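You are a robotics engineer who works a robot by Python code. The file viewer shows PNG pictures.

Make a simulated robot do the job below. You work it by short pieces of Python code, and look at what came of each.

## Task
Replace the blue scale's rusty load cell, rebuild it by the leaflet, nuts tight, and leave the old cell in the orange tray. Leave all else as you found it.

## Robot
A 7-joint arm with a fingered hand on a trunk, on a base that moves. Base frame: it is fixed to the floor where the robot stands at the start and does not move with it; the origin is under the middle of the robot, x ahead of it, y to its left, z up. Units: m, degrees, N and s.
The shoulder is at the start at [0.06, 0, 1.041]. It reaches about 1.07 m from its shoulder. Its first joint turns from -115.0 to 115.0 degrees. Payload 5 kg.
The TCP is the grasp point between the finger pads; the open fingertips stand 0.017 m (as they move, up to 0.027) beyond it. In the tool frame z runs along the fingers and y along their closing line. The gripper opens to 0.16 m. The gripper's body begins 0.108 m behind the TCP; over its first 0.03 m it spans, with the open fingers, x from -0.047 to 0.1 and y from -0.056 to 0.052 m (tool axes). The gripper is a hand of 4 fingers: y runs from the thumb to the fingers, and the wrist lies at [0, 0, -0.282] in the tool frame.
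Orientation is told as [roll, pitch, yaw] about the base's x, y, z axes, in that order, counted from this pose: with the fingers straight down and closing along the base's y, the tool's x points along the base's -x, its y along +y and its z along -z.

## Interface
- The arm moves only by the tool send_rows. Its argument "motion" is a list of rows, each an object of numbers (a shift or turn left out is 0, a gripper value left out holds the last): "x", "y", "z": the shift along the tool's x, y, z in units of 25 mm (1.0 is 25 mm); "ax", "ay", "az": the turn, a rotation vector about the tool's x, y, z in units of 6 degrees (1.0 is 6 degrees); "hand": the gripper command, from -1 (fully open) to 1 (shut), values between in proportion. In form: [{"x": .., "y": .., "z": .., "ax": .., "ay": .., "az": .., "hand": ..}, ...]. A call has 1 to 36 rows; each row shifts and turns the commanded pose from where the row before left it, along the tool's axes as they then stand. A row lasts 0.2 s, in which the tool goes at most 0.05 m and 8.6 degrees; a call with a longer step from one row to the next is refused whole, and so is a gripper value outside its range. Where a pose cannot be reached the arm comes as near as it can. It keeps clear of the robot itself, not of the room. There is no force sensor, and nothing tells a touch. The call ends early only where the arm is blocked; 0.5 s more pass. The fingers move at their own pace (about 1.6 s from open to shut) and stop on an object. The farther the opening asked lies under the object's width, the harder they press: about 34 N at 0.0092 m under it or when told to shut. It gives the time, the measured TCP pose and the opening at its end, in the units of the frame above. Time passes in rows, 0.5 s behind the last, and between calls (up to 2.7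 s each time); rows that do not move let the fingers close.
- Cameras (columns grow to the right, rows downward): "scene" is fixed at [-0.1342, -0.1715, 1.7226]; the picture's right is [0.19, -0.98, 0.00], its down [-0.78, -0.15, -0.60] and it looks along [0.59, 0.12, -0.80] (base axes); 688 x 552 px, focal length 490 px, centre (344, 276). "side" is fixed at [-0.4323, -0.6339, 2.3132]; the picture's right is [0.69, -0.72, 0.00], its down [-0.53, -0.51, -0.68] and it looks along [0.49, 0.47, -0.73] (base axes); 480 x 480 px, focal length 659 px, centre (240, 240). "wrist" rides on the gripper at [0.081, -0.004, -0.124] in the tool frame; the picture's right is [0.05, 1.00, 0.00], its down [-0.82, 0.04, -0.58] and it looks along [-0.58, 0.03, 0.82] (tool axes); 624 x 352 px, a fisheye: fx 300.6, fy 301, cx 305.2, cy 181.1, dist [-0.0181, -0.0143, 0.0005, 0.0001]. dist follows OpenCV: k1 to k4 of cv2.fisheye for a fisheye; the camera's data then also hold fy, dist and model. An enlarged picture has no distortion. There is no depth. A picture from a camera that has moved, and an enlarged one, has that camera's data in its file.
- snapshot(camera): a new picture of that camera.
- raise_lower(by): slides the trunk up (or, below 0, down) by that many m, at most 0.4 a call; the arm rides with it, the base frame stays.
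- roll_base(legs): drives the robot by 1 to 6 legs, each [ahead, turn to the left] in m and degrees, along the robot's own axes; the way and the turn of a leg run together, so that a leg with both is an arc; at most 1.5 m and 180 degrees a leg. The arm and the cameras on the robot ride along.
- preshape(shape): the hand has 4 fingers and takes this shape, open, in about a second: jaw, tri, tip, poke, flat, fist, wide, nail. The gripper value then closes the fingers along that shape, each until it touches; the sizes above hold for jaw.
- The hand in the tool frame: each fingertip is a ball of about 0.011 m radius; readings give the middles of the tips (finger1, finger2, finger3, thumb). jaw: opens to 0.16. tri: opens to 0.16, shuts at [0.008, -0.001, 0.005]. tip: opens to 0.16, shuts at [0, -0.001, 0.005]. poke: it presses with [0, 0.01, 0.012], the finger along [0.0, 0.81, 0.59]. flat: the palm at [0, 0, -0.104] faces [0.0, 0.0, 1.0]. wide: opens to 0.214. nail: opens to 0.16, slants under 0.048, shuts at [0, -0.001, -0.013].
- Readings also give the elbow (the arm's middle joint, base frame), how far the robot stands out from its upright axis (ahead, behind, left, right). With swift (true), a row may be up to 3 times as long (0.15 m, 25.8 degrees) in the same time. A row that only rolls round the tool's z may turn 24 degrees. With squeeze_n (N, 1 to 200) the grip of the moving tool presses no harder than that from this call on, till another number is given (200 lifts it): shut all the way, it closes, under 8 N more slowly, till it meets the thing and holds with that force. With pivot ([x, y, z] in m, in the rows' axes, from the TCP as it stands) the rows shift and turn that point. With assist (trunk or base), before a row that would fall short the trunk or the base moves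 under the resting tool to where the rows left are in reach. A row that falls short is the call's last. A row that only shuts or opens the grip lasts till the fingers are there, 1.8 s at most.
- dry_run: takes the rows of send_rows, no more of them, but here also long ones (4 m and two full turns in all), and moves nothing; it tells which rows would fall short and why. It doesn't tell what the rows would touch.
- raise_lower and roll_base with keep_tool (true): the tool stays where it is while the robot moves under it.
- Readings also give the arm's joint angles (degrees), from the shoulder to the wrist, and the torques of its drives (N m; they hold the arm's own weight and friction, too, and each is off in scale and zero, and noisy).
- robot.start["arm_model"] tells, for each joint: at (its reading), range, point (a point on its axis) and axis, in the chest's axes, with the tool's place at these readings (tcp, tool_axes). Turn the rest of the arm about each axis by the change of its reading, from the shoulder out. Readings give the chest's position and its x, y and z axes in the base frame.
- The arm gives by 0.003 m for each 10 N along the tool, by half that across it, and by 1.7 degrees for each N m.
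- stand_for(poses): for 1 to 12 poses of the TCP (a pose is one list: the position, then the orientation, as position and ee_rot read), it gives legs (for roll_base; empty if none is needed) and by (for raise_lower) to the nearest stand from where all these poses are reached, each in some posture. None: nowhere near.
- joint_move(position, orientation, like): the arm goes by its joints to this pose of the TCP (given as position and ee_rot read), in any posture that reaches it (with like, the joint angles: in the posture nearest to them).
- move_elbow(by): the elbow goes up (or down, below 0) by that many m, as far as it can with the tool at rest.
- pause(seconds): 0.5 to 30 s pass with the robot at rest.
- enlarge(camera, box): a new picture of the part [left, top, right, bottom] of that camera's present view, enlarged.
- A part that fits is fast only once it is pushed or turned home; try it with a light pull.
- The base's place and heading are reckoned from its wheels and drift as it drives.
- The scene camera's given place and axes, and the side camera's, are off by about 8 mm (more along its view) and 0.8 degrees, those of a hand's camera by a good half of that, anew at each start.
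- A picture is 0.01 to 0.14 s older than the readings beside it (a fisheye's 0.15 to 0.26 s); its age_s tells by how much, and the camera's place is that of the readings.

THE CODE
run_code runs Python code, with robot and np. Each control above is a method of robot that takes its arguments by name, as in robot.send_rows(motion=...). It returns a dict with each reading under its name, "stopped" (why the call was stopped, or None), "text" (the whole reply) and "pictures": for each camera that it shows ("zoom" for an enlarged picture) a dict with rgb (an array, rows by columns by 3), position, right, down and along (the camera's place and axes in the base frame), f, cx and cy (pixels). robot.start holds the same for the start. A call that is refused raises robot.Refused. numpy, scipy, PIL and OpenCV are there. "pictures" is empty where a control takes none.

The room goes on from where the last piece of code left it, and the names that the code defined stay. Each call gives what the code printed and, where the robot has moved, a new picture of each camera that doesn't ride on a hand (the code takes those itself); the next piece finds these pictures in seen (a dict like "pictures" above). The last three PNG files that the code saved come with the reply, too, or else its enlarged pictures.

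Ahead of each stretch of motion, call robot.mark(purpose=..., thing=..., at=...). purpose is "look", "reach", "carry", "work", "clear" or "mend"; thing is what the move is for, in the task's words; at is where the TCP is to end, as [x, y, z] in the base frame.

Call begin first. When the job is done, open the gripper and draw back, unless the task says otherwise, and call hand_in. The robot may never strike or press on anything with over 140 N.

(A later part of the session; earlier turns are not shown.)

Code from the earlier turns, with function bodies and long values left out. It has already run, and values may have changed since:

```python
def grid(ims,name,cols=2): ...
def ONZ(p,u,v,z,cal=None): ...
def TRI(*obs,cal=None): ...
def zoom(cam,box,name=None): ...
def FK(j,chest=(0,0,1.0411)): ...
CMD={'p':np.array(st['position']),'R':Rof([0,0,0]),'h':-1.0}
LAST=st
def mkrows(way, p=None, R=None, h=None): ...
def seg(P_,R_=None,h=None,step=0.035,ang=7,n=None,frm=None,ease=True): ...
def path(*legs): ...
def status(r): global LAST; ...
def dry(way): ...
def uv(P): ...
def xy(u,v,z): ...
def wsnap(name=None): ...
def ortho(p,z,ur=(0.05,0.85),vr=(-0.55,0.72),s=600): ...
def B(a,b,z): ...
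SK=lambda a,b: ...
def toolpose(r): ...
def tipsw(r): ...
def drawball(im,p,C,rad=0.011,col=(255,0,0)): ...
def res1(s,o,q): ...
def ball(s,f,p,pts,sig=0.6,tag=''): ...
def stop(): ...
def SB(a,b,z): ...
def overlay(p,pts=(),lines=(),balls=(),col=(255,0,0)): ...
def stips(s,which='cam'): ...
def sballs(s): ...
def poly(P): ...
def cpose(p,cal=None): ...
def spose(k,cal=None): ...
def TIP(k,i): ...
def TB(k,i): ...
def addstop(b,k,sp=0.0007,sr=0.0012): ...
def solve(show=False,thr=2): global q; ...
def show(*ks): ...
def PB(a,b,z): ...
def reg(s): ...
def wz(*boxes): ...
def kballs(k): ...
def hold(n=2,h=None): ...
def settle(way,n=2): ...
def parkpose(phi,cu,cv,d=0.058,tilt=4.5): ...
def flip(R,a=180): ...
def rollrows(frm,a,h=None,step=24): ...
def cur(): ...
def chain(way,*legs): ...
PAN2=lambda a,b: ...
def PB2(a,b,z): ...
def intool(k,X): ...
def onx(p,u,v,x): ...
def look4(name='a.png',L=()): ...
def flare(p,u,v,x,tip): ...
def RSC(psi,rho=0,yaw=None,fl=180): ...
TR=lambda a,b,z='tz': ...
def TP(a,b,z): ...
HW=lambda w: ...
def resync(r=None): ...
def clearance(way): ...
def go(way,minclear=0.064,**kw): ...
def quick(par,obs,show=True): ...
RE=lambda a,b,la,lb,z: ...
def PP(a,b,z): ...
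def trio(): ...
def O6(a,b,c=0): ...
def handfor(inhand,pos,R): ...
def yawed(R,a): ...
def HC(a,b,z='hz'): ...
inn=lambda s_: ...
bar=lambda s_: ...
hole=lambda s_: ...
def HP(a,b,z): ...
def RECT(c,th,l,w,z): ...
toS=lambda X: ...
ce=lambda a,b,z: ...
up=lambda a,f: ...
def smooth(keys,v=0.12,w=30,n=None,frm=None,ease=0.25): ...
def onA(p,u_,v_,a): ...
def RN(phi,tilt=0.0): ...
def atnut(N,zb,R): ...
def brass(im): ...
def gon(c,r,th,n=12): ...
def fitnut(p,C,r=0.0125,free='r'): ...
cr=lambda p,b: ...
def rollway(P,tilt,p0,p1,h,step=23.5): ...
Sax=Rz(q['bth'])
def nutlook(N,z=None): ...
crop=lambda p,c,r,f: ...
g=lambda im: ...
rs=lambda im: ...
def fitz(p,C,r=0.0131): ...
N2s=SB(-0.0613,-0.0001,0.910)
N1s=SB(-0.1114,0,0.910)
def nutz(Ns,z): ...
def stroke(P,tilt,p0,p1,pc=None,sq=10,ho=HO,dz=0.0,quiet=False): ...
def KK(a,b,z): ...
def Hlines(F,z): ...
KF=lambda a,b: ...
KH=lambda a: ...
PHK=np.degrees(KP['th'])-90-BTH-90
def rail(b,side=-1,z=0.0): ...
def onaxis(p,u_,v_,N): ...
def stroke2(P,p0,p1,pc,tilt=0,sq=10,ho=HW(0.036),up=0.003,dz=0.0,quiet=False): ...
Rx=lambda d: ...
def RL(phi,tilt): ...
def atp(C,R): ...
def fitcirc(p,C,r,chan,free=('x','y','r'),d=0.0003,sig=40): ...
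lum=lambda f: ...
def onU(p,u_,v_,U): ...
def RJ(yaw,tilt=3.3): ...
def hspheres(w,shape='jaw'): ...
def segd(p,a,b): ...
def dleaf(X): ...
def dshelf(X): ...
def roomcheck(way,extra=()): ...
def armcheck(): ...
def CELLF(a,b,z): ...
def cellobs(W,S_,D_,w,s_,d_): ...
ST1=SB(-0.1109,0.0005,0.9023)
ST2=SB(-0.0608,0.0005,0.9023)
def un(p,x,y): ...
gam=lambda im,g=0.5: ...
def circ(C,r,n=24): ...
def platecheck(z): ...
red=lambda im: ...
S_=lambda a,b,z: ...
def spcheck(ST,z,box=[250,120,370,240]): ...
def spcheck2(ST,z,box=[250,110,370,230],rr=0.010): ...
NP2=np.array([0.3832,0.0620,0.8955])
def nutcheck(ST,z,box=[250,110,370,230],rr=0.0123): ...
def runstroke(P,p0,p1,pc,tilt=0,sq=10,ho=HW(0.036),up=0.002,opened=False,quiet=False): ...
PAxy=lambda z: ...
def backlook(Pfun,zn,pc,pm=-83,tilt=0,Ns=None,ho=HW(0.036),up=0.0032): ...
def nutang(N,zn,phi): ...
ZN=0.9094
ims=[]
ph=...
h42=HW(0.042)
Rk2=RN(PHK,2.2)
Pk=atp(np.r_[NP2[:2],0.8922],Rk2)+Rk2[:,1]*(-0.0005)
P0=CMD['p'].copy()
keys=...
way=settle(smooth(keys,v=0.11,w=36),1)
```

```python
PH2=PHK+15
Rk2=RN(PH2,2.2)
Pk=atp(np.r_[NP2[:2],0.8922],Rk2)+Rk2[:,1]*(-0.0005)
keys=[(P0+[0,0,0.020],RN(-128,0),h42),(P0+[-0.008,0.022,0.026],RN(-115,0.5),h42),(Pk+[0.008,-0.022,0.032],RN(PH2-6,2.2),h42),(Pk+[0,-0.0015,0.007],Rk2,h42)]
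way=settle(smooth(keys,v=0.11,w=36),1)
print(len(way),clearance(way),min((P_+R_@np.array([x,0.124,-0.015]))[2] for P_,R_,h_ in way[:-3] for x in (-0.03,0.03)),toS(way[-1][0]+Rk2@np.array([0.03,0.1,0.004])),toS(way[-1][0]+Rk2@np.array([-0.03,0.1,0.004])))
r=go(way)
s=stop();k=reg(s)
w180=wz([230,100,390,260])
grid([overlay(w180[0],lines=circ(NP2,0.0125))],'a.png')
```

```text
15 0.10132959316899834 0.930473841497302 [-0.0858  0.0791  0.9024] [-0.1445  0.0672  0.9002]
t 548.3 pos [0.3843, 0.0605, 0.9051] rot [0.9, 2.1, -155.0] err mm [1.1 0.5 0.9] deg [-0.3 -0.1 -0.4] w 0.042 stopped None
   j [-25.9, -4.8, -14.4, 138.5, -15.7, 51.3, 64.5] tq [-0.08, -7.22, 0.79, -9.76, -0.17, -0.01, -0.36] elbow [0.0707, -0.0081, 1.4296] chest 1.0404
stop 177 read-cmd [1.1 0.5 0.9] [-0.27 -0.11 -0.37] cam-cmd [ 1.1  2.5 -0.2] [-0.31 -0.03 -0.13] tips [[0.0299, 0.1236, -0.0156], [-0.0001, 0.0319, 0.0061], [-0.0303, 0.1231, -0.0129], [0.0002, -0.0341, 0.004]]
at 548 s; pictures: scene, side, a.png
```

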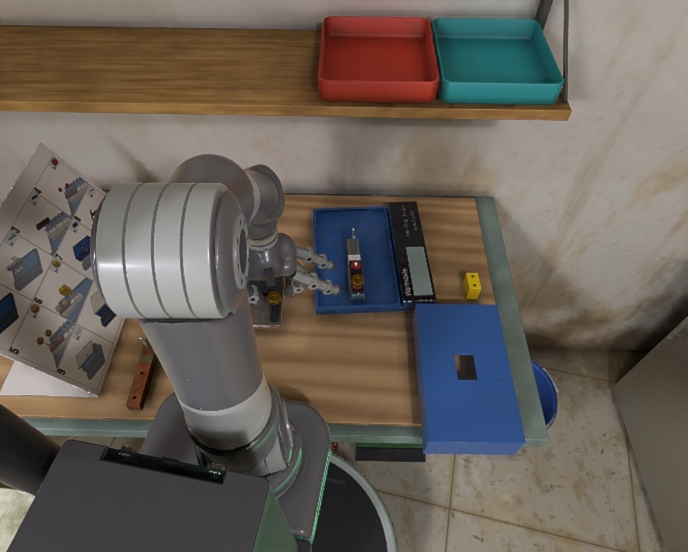

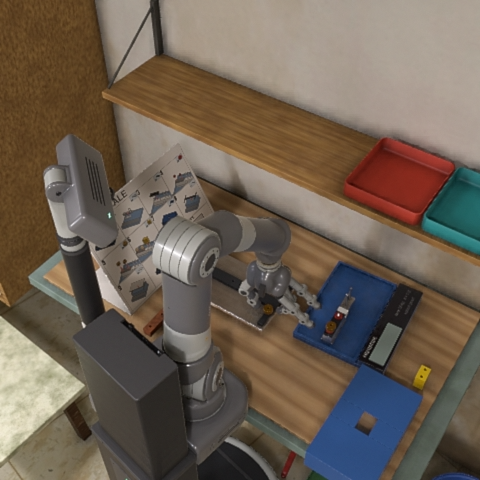

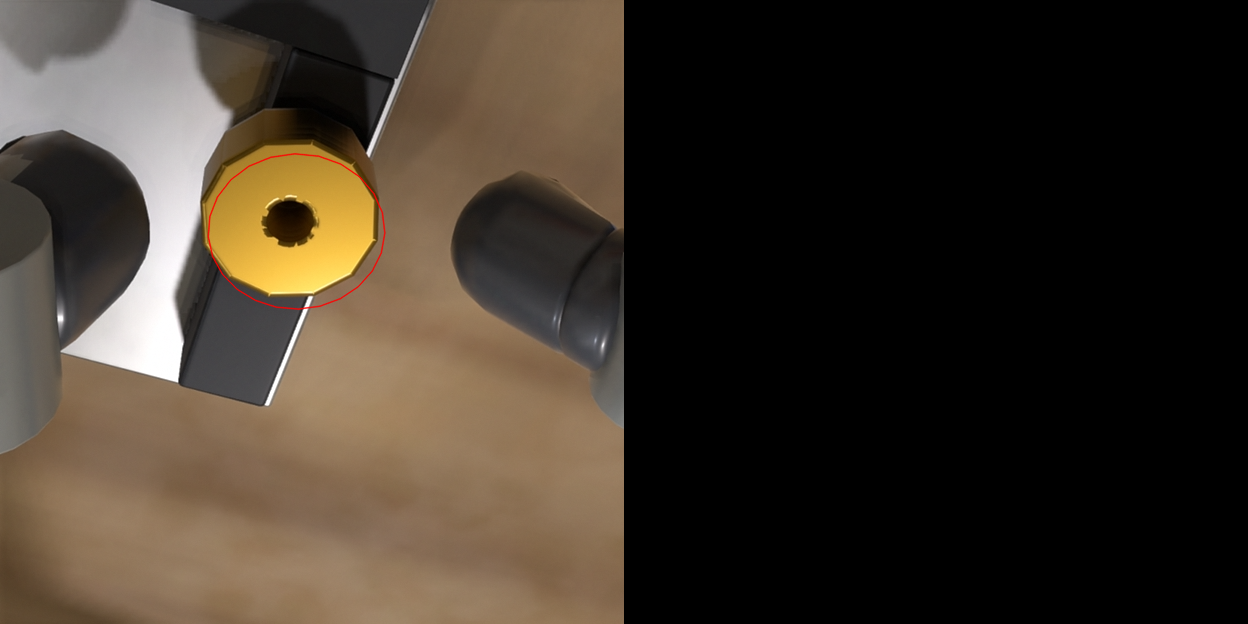

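```python
C=ONZ(w180[0],290,220,0.8955); t=intool(k,C); print(C,np.round(t*1000,1))
pa,Ra=spose(k)
want=atp(np.r_[C[:2],0.8922],Rk2)+Rk2[:,1]*(-0.0003)
Pk2=want-np.r_[(pa-CMD['p'])[:2],0]; print(Pk2-Pk)
r=go([(Pk2+[0,0,0.003],Rk2,h42),(Pk2,Rk2,h42),(Pk2,Rk2,1.0),(Pk2,Rk2,1.0),(Pk2,Rk2,1.0)],squeeze_n=10)
s=stop();k=reg(s)
w181=wz([250,110,370,230])
grid([overlay(p,lines=circ(C,0.0125)) for p in w181],'a.png')
```

```text
[0.38484599 0.06396052 0.8955    ] [ 1.2 -2.2  9.1]
[6.29696824e-04 3.12238910e-04 2.10861215e-06]
t 550.7 pos [0.3836, 0.0626, 0.8967] rot [0.8, 2.1, -155.0] err mm [-0.3  0.8 -0.5] deg [-0.2 -0.1 -0.4] w 0.0223 stopped None
   j [-25.9, -3.9, -14.4, 138.9, -14.9, 49.7, 64.8] tq [-0.28, -7.1, 1.18, -9.72, -0.24, 0.03, -0.34] elbow [0.0759, -0.0044, 1.4285] chest 1.0404
stop 178 read-cmd [-0.3  0.8 -0.5] [-0.18 -0.07 -0.36] cam-cmd [0.4 0.7 0.8] [-0.22 -0.05 -0.16] tips [[0.0295, 0.1116, -0.0053], [-0.0002, 0.0215, 0.006], [-0.0301, 0.1087, -0.0019], [0.0, -0.0208, 0.0037]]
at 551 s; pictures: scene, side, a.png
```

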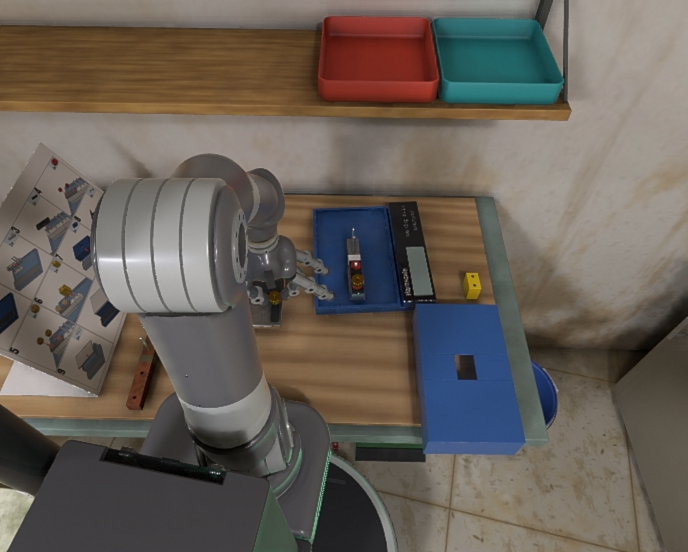

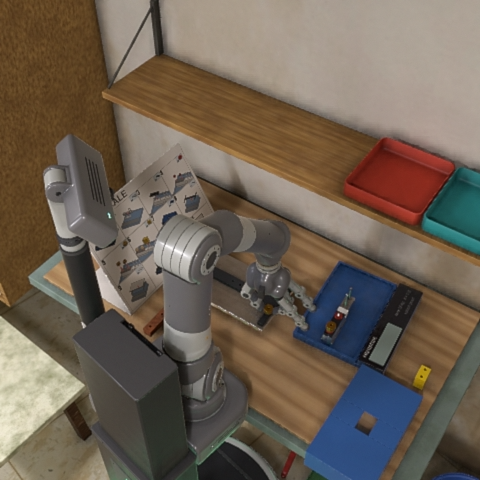

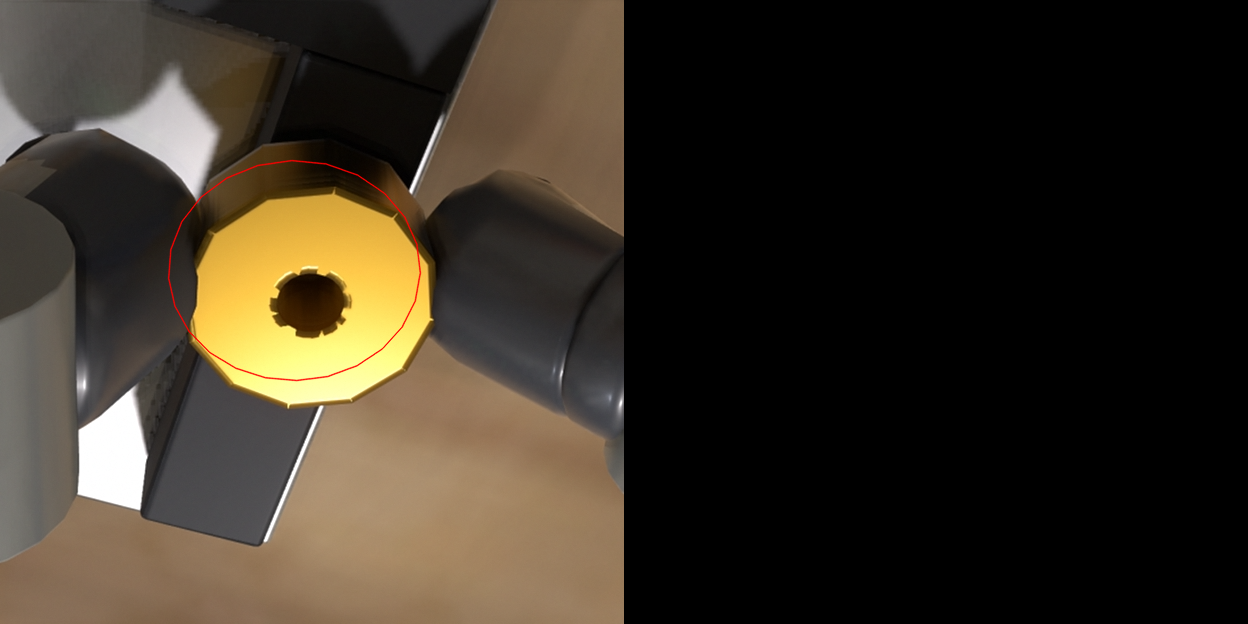

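```python
C=ONZ(w181[0],311,302,0.8955); print(np.round(intool(k,C)*1000,1))
robot.mark(purpose='carry',thing='brass thumb nut',at=[float(ST2[0]),float(ST2[1]),0.915])
r=go([(Pk2,Rk2,1.0),(Pk2+[0,0,0.005],Rk2,1.0),(Pk2+[0,0,0.014],Rk2,1.0)])
s=stop();k=reg(s)
w182=wz([250,110,370,230])
zz=[zoom('scene',[255,275,295,315]),zoom('side',[250,290,285,325])]
grid([overlay(p) for p in w182+zz],'a.png',3)
```

```text
[-1.6  0.9  1.8]
t 551.7 pos [0.3843, 0.0626, 0.9121] rot [0.8, 2.1, -155.0] err mm [0.4 0.8 0.9] deg [-0.2 -0.1 -0.4] w 0.0225 stopped None
   j [-25.8, -5.7, -14.0, 138.0, -16.3, 52.7, 64.4] tq [-0.27, -6.22, 1.1, -10.24, -0.15, -0.04, -0.35] elbow [0.0663, -0.011, 1.4299] chest 1.0404
stop 179 read-cmd [0.4 0.8 0.9] [-0.18 -0.07 -0.36] cam-cmd [0.3 0.8 0.4] [-0.17 -0.14 -0.19] tips [[0.0298, 0.0946, 0.0044], [-0.0002, 0.0215, 0.006], [-0.0301, 0.1004, 0.0021], [0.0, -0.0208, 0.0037]]
at 552 s; pictures: scene, side
```

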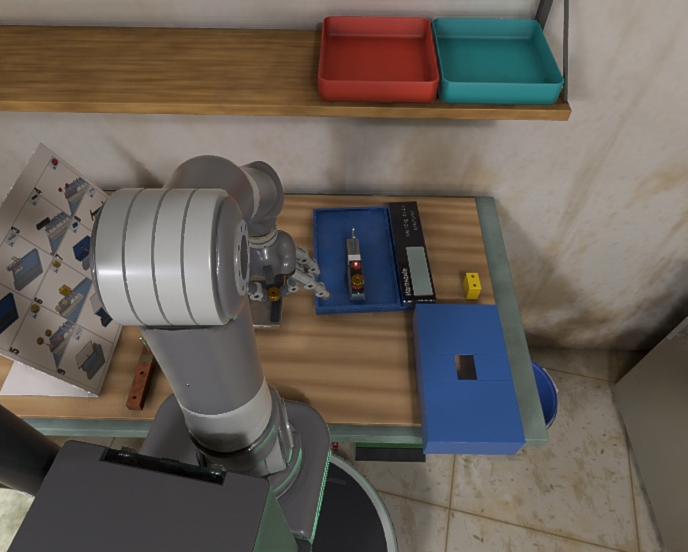

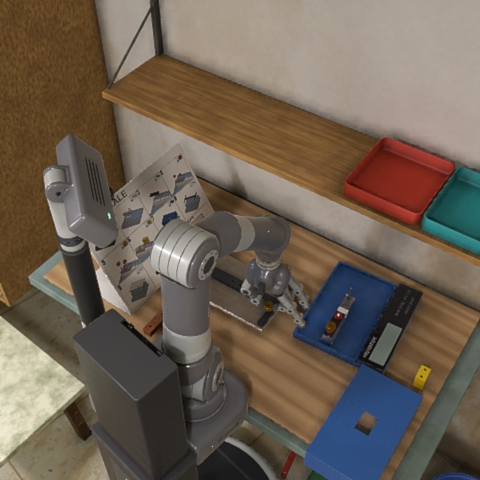

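View a.png

```text
The path a.png is not an absolute path, it should start with `/`. Maybe you meant /a.png?
```

```python
import os; print(os.getcwd())
grid([overlay(p) for p in w182+zz],'a.png',2)
```

```text
/workdir/runs/start0
at 552 s; pictures: a.png
```

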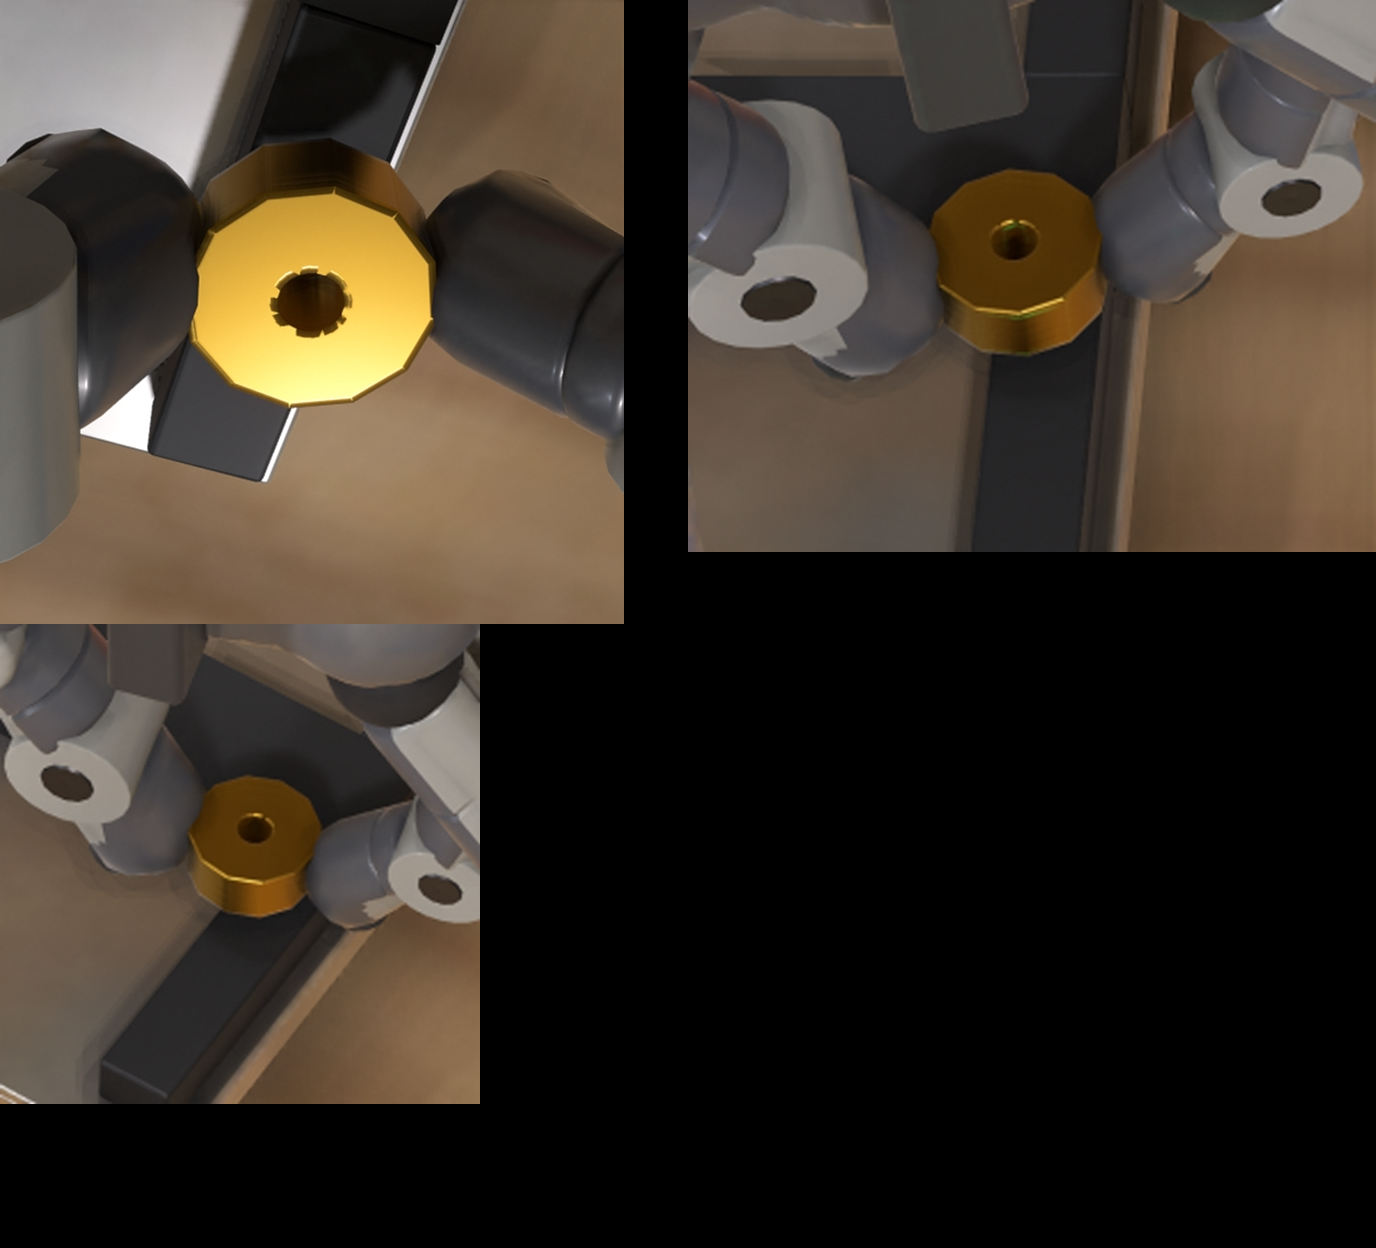

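```python
NH2=intool('s178',ONZ(w181[0],311,302,0.8955))
Xn,e=TRI((zz[0],1015-688,238),(zz[1],255,829-624),(w182[0],311,302)); print(np.round(intool('s179',Xn)*1000,1),e,NH2)
NH2=(NH2+intool('s179',Xn))/2
Pt=np.r_[ST2[:2],0.9226]-Rk2@NH2-[0,0.0008,0]
P0=CMD['p'].copy(); st=toS(Pt)
keys=[(SB(-0.130,0.160,0.930),Rk2,1.0),(SB(-0.092,0.09,0.936),Rk2,1.0),(SB(-0.078,0.035,0.934),Rk2,1.0),(SB(st[0]-0.004,st[1]+0.004,0.929),Rk2,1.0),(Pt,Rk2,1.0)]
way=settle(smooth(keys,v=0.09),1)
print(len(way),clearance(way),st)
for P_,R_,h_ in way: print(toS(P_),toS(P_+R_@np.array([0.03,0.095,0.004])),toS(P_+R_@np.array([-0.03,0.098,0.004])),toS(P_+R_@np.array([0,0.0215,0.006])))
```

```text
[-1.5  1.1  1.7] [array([-1.5,  2.1]), array([ 0.9, -1.1]), array([1.5, 0.2])] [-0.00156456  0.00093806  0.00182553]
16 0.06425234739638822 [-0.0598  0.001   0.9244]
[-0.1338  0.1716  0.9136] [-0.0854  0.0844  0.9117] [-0.1436  0.0696  0.9095] [-0.1293  0.1505  0.9079]
[-0.1328  0.1679  0.921 ] [-0.0844  0.0808  0.9191] [-0.1426  0.0659  0.917 ] [-0.1283  0.1468  0.9153]
[-0.1304  0.161   0.9296] [-0.082   0.0739  0.9277] [-0.1402  0.059   0.9255] [-0.1259  0.1399  0.9238]
[-0.1249  0.1493  0.9321] [-0.0766  0.0621  0.9303] [-0.1347  0.0473  0.9281] [-0.1204  0.1282  0.9264]
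[-0.116   0.1342  0.934 ] [-0.0677  0.0471  0.9322] [-0.1258  0.0322  0.93  ] [-0.1115  0.1131  0.9283]
[-0.1059  0.1177  0.9353] [-0.0576  0.0305  0.9334] [-0.1158  0.0157  0.9312] [-0.1015  0.0966  0.9295]
[-0.0967  0.1007  0.9359] [-0.0483  0.0135  0.934 ] [-0.1065 -0.0013  0.9318] [-0.0922  0.0796  0.9301]
[-0.09    0.0841  0.936 ] [-0.0417 -0.0031  0.9341] [-0.0999 -0.0179  0.9319] [-0.0855  0.063   0.9302]
[-0.0858  0.0667  0.9356] [-0.0375 -0.0204  0.9337] [-0.0956 -0.0353  0.9315] [-0.0813  0.0457  0.9298]
[-0.0821  0.0491  0.9348] [-0.0337 -0.0381  0.9329] [-0.0919 -0.0529  0.9308] [-0.0776  0.028   0.9291]
[-0.077   0.0321  0.9338] [-0.0286 -0.055   0.9319] [-0.0868 -0.0699  0.9297] [-0.0725  0.0111  0.928 ]
[-0.0705  0.0162  0.932 ] [-0.0221 -0.071   0.9301] [-0.0803 -0.0858  0.9279] [-0.066  -0.0049  0.9262]
[-0.0649  0.0064  0.9296] [-0.0166 -0.0807  0.9277] [-0.0747 -0.0956  0.9255] [-0.0604 -0.0147  0.9238]
[-0.0611  0.0022  0.9262] [-0.0128 -0.085   0.9243] [-0.0709 -0.0998  0.9221] [-0.0566 -0.0189  0.9204]
[-0.0598  0.001   0.9244] [-0.0114 -0.0862  0.9225] [-0.0696 -0.101   0.9203] [-0.0553 -0.0201  0.9186]
[-0.0598  0.001   0.9244] [-0.0114 -0.0862  0.9225] [-0.0696 -0.101   0.9203] [-0.0553 -0.0201  0.9186]
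at 552 s; pictures: none, as the robot has not moved
```

```python
r=go(way)
s=stop();k=reg(s)
def nutcheck(ST,z,box=[250,110,370,230],rr=0.0125):
    w=wz(box)[0]
    zs=[zoom('scene',[333,238,383,288]),zoom('side',[317,287,357,327])]
    L=circ(np.r_[ST[:2],z],0.0035)+circ(np.r_[ST[:2],z],rr)
    grid([overlay(p,lines=L) for p in zs+[w]],'a.png'); return zs+[w]
p183=nutcheck(ST2,0.9226)
```

```text
t 555.3 pos [0.4981, -0.0863, 0.9255] rot [0.8, 2.1, -155.0] err mm [0.8 0.7 1.1] deg [-0.2 -0.1 -0.4] w 0.0225 stopped None
   j [-11.8, 10.1, -25.4, 118.6, -9.2, 58.7, 32.0] tq [-0.23, -13.06, -0.36, -10.45, -0.15, -0.14, -0.29] elbow [0.1626, 0.001, 1.4131] chest 1.0404
stop 180 read-cmd [0.8 0.7 1.1] [-0.18 -0.07 -0.36] cam-cmd [0.9 1.3 0.3] [-0.17 -0.03 -0.12] tips [[0.0293, 0.0955, 0.0039], [-0.0002, 0.0215, 0.006], [-0.0309, 0.0974, 0.0033], [0.0, -0.0208, 0.0037]]
at 555 s; pictures: scene, side, a.png
```

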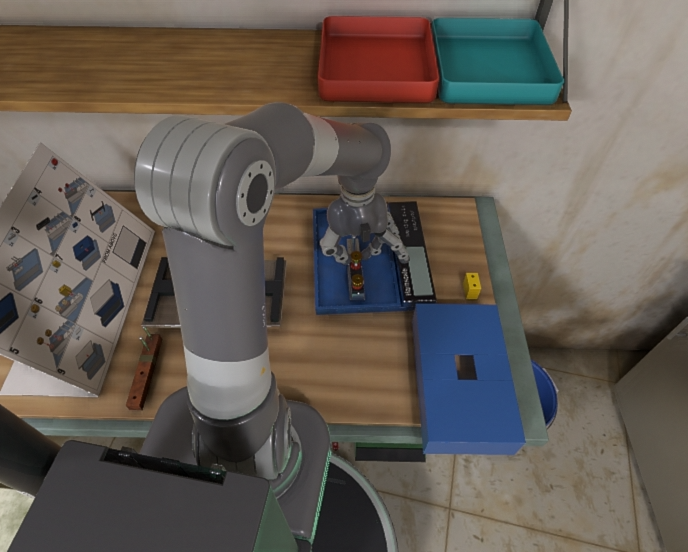

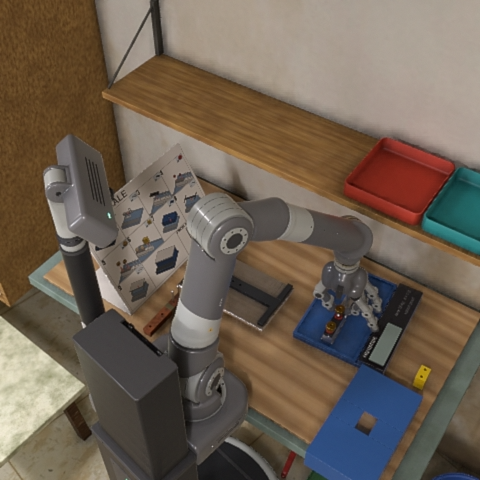

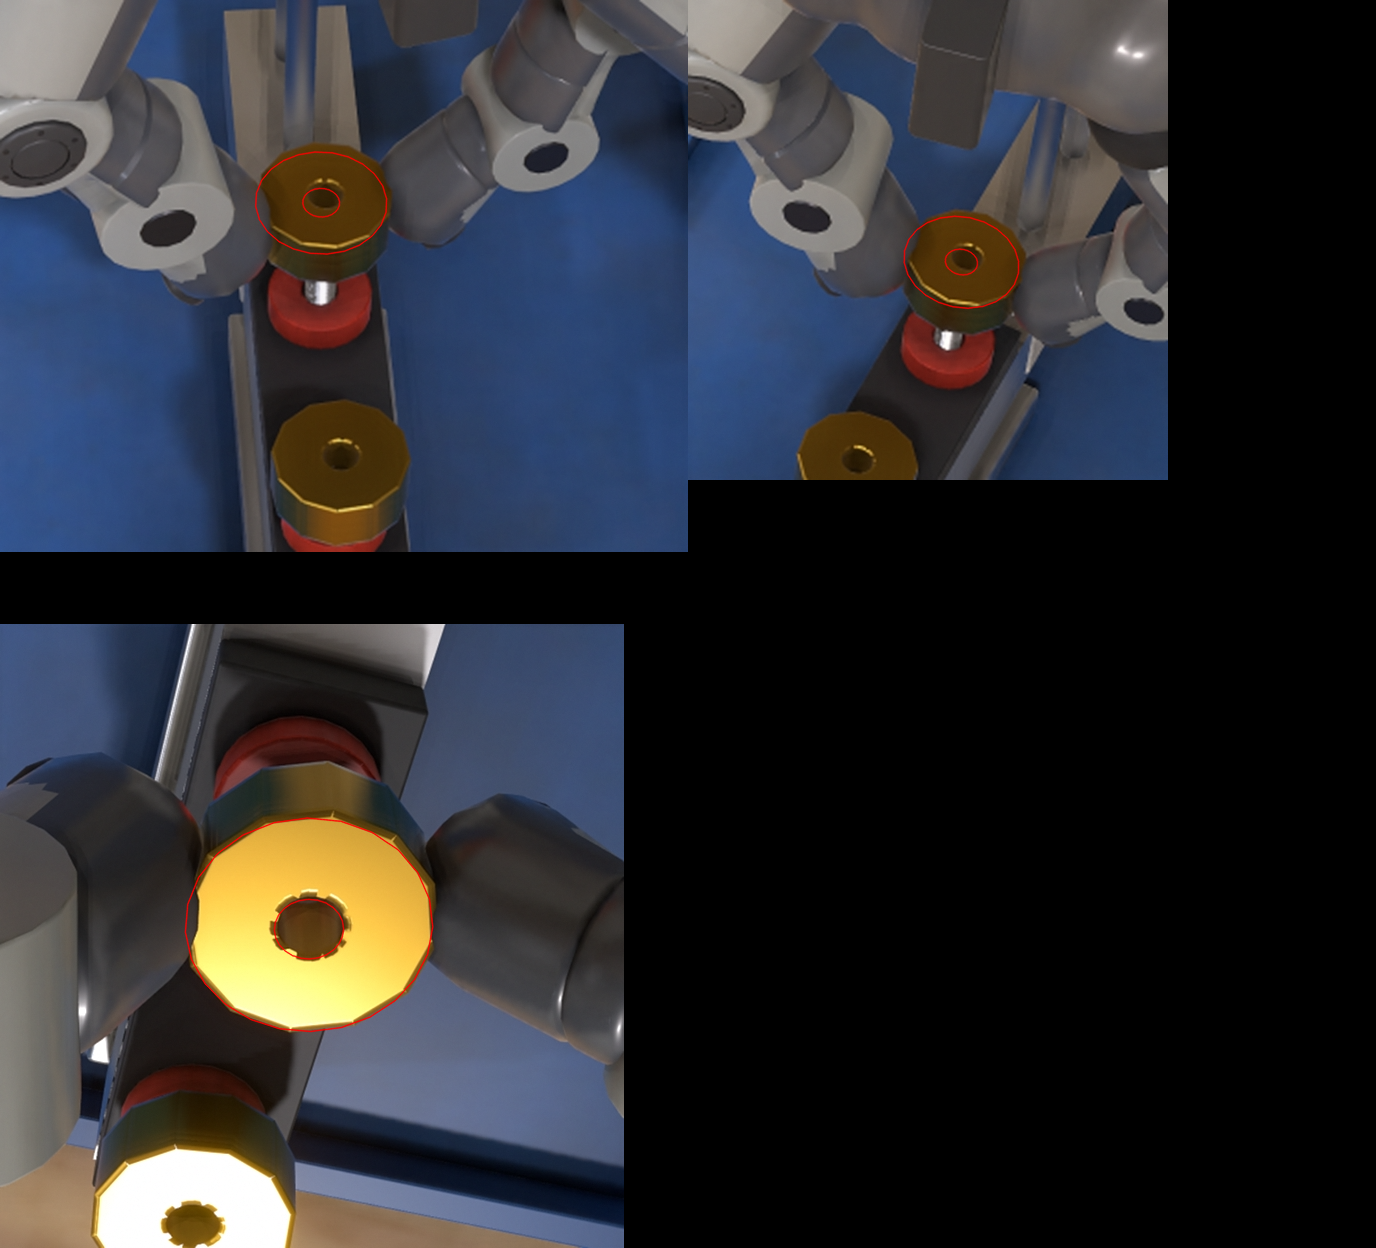

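```python
Pt2=Pt+Sax@np.array([-0.0008,0.0002,0])
r=go(settle([(Pt2-[0,0,z],Rk2,1.0) for z in (0.002,0.004,0.0055,0.007,0.009)],1))
s=stop();k=reg(s)
p184=nutcheck(ST2,0.9143)
print(toS(CMD['p']))
```

```text
t 556.7 pos [0.4971, -0.0857, 0.9158] rot [0.7, 2.2, -155.0] err mm [0.7 1.3 0.4] deg [-0.1 -0.1 -0.4] w 0.0223 stopped None
   j [-11.6, 10.8, -25.2, 119.3, -8.2, 57.1, 32.1] tq [-0.27, -12.28, -0.21, -9.13, -0.19, -0.04, -0.28] elbow [0.1669, 0.0058, 1.4129] chest 1.0405
stop 181 read-cmd [0.7 1.3 0.4] [-0.05 -0.12 -0.36] cam-cmd [ 2.1  2.4 -0.6] [-0.12 -0.07 -0.16] tips [[0.0293, 0.0955, 0.0039], [-0.0002, 0.0213, 0.0051], [-0.0309, 0.0974, 0.0033], [0.0, -0.0208, 0.0037]]
[-0.0606  0.0012  0.9154]
at 557 s; pictures: scene, side, a.png
```

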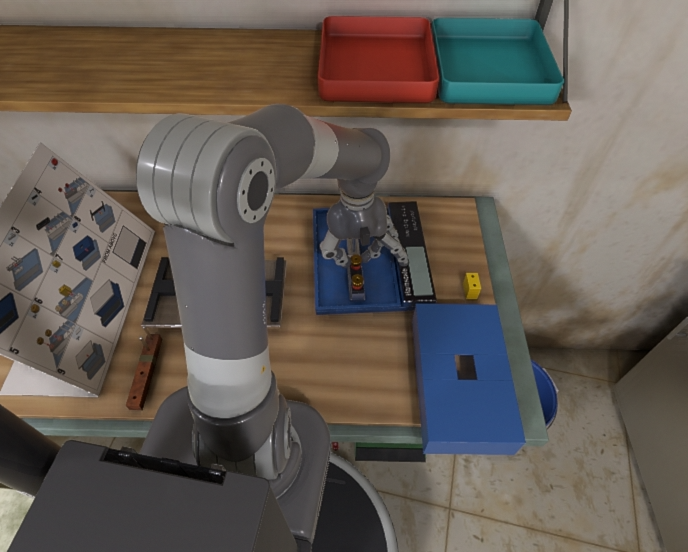

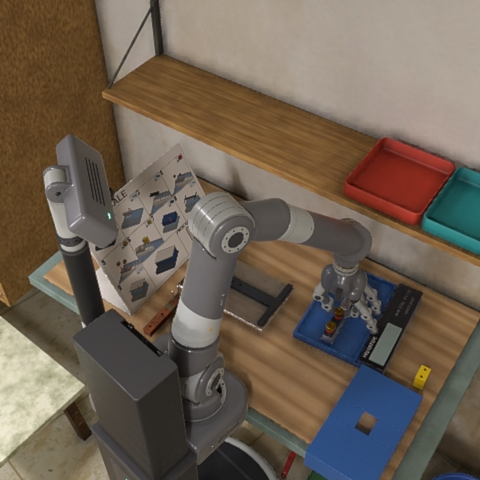

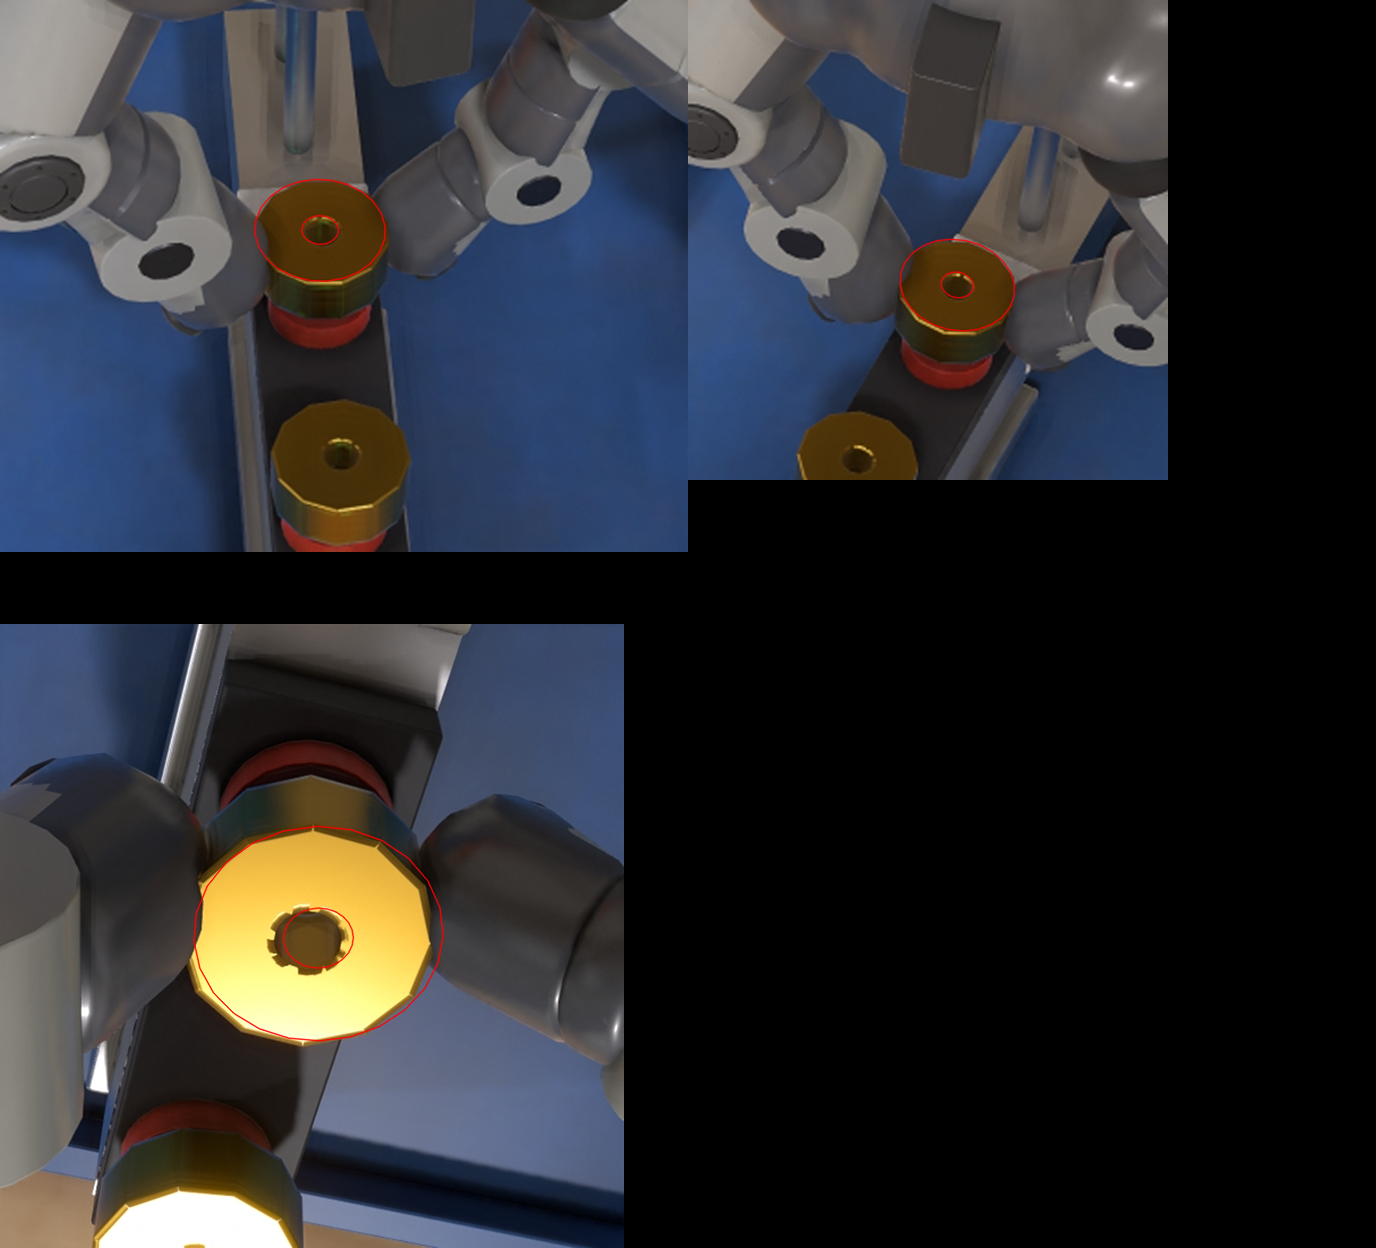

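```python
PB=lambda z:SB(-0.0622,-0.0003,z)
robot.mark(purpose='work',thing='brass thumb nut',at=[float(x) for x in PB(0.911)])
Pp=SB(-0.0620,0.0003,0.9140)
r=go([(Pp,Rk2,1.0),(Pp,Rk2,1.0)]+rollway(Pp,2.2,PH2,-135,1.0,19))
ims=[nutang(ST2,0.9138,-135)]
ZN=0.9135
z,w,ps=backlook(PB,ZN,-135,pm=-88,tilt=2.2,Ns=N2s,up=0.0025)
grid(ims+[overlay(p) for p in [w]+ps],'b.png',2)
```

```text
t 558.0 pos [0.4963, -0.0875, 0.915] rot [-1.4, 2.1, 148.7] err mm [1.  0.7 1. ] deg [-0.2 -0.4 -0.2] w 0.0225 stopped None
   j [-21.4, 11.9, -36.2, 119.5, -5.1, 57.1, 85.3] tq [-0.36, -10.58, -1.11, -7.72, -0.53, 0.58, -0.25] elbow [0.1709, 0.0169, 1.4127] chest 1.0406
   phi -135 nut th 20.6 th-phi 5.6 r 0.0132 sc 0.63 tq7 -0.25 w 0.0225 tips [-0.0002, 0.0213, 0.0051] [0.0, -0.0208, 0.0037]
stop 183 read-cmd [0.9 0.3 0.2] [-0.    0.19  0.08] cam-cmd [0.6 1.9 0.7] [-0.07  0.12  0.25] tips [[0.0307, 0.124, -0.0142], [-0.0001, 0.0282, 0.0072], [-0.0295, 0.124, -0.0136], [0.0006, -0.0307, 0.0036]]
   z side/scene [array([9.13400e-01, 2.00469e+01, 6.00000e-04, 5.20700e-01]), array([9.13800e-01, 2.07407e+01, 1.00000e-04, 5.16200e-01])]
at 560 s; pictures: scene, side, b.png
```

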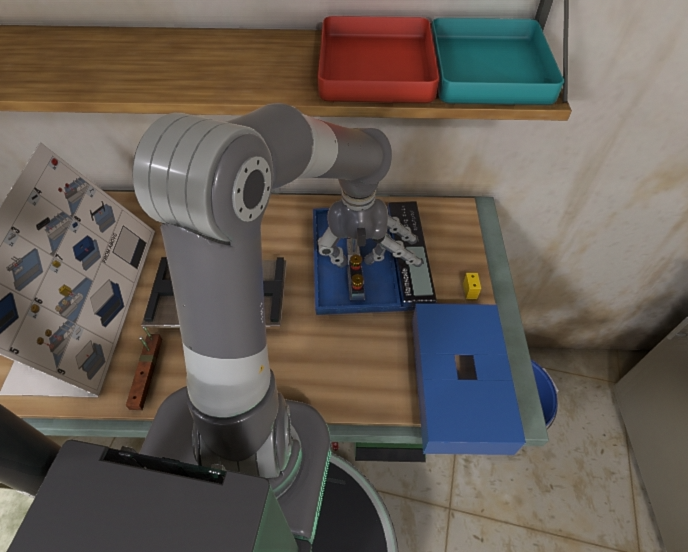

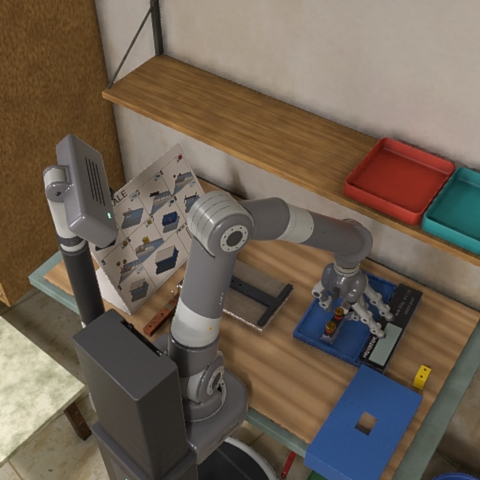

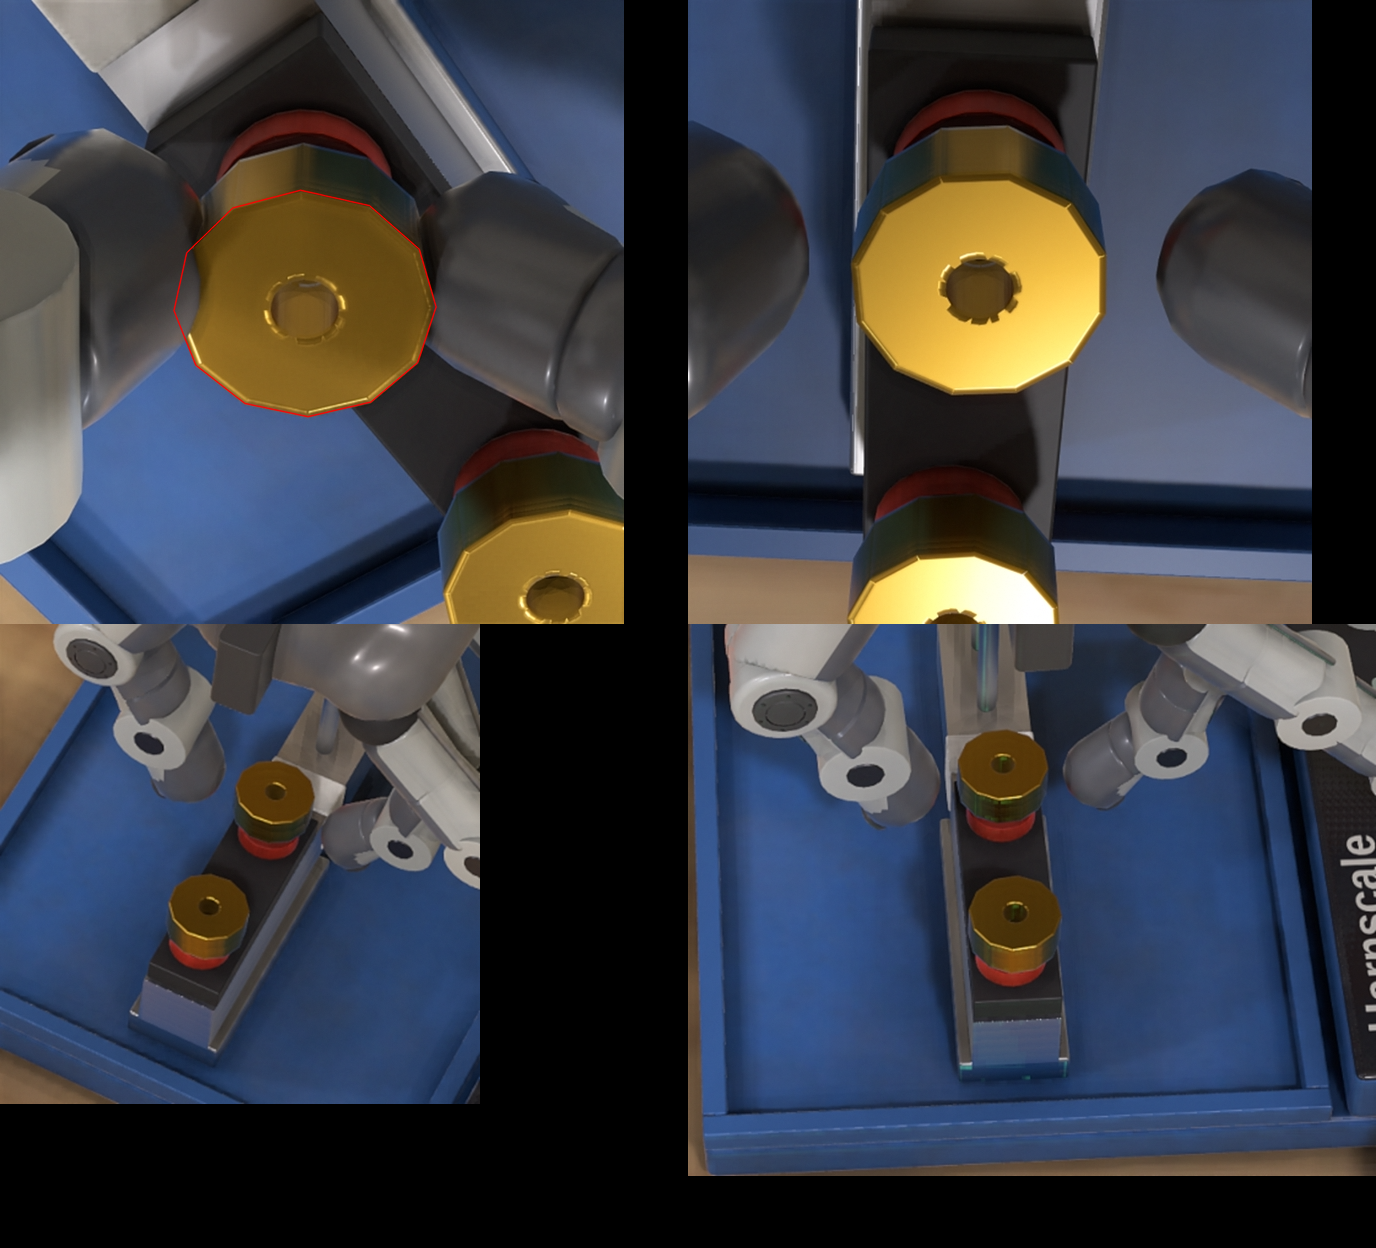

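```python
PB=lambda z:SB(-0.0618,0.0001,z)
def st2(P,pc,p0=-42,p1=-137.5,sq=10,ho=HW(0.035),opened=False):
    way=[] if opened else [(CMD['p'].copy(),CMD['R'].copy(),ho)]
    Pc=CMD['p'].copy()
    if opened: way+=[(P,RN(pc+7,2.2),ho)]; pc+=7; Pc=P
    way+=rollway(Pc,2.2,pc,p0,ho,23.95)+[(P,RN(p0,2.2),ho),(P,RN(p0,2.2),1.0)]+rollway(P,2.2,p0,p1,1.0,23.95)
    r=go(way,squeeze_n=sq,quiet=True)
    print('t',r['clock'],'w',r['gripper_width'],'err',np.round((np.array(r['position'])-CMD['p'])*1000,1),'tq',r['joint torques'],r['stopped'])
    return r
ZN=0.9134; DZ=95.5/360*0.001
st2(PB(ZN+0.0012),-88,opened=True); ZN-=DZ
ims=[nutang(ST2,ZN,-137.5)]
for i in range(3):
    st2(PB(ZN+0.0012),-137.5); ZN-=DZ
ims.append(nutang(ST2,ZN,-137.5))
z,w,ps=backlook(PB,ZN,-137.5,pm=-90,tilt=2.2,Ns=N2s,up=0.0012,ho=HW(0.035)); print(ZN)
z1,_=nutz(N1s,0.9094)
grid(ims+[overlay(p) for p in [w]+ps[1:]],'b.png',2)
```

```text
t 563.5 w 0.0204 err [ 0.5 -0.  -0.9] tq [-1.15, -12.98, 0.39, -10.91, 0.43, 0.55, -0.36] None
   phi -137.5 nut th 16.4 th-phi 3.9 r 0.0131 sc 0.68 tq7 -0.36 w 0.0204 tips [0.0002, 0.0198, 0.0059] [0.0001, -0.0218, 0.0037]
t 568.1 w 0.0204 err [ 0.3 -0.8 -0.6] tq [-0.79, -12.43, -0.9, -9.8, -0.13, 0.11, -0.31] None
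t 572.9 w 0.0207 err [ 0.4 -0.6 -0.5] tq [-1.4, -13.01, 0.04, -11.08, 0.24, 0.34, -0.37] None
t 577.7 w 0.0201 err [-0.5  1.  -0.8] tq [-0.87, -12.45, 0.4, -10.1, 0.24, 0.45, -0.31] None
   phi -137.5 nut th 13.3 th-phi 0.8 r 0.0132 sc 0.7 tq7 -0.31 w 0.0201 tips [0.0002, 0.0198, 0.0059] [0.0001, -0.0218, 0.0037]
stop 186 read-cmd [-0.2  1.4  1.1] [0.05 0.11 0.18] cam-cmd [-0.4  1.9 -0.9] [0.02 0.08 0.31] tips [[0.0297, 0.1247, -0.0152], [0.0001, 0.0281, 0.0069], [-0.0305, 0.124, -0.0156], [-0.0002, -0.0301, 0.004]]
   z side/scene [array([9.12400e-01, 1.26526e+01, 6.00000e-04, 5.24800e-01]), array([9.12700e-01, 1.40313e+01, 1.00000e-04, 5.01300e-01])]
0.912338888888889
   z side/scene [array([9.0940e-01, 2.1629e+01, 6.0000e-04, 4.7260e-01]), array([9.09800e-01, 2.15262e+01, 3.00000e-04, 4.86200e-01])]
at 580 s; pictures: scene, side, b.png
```

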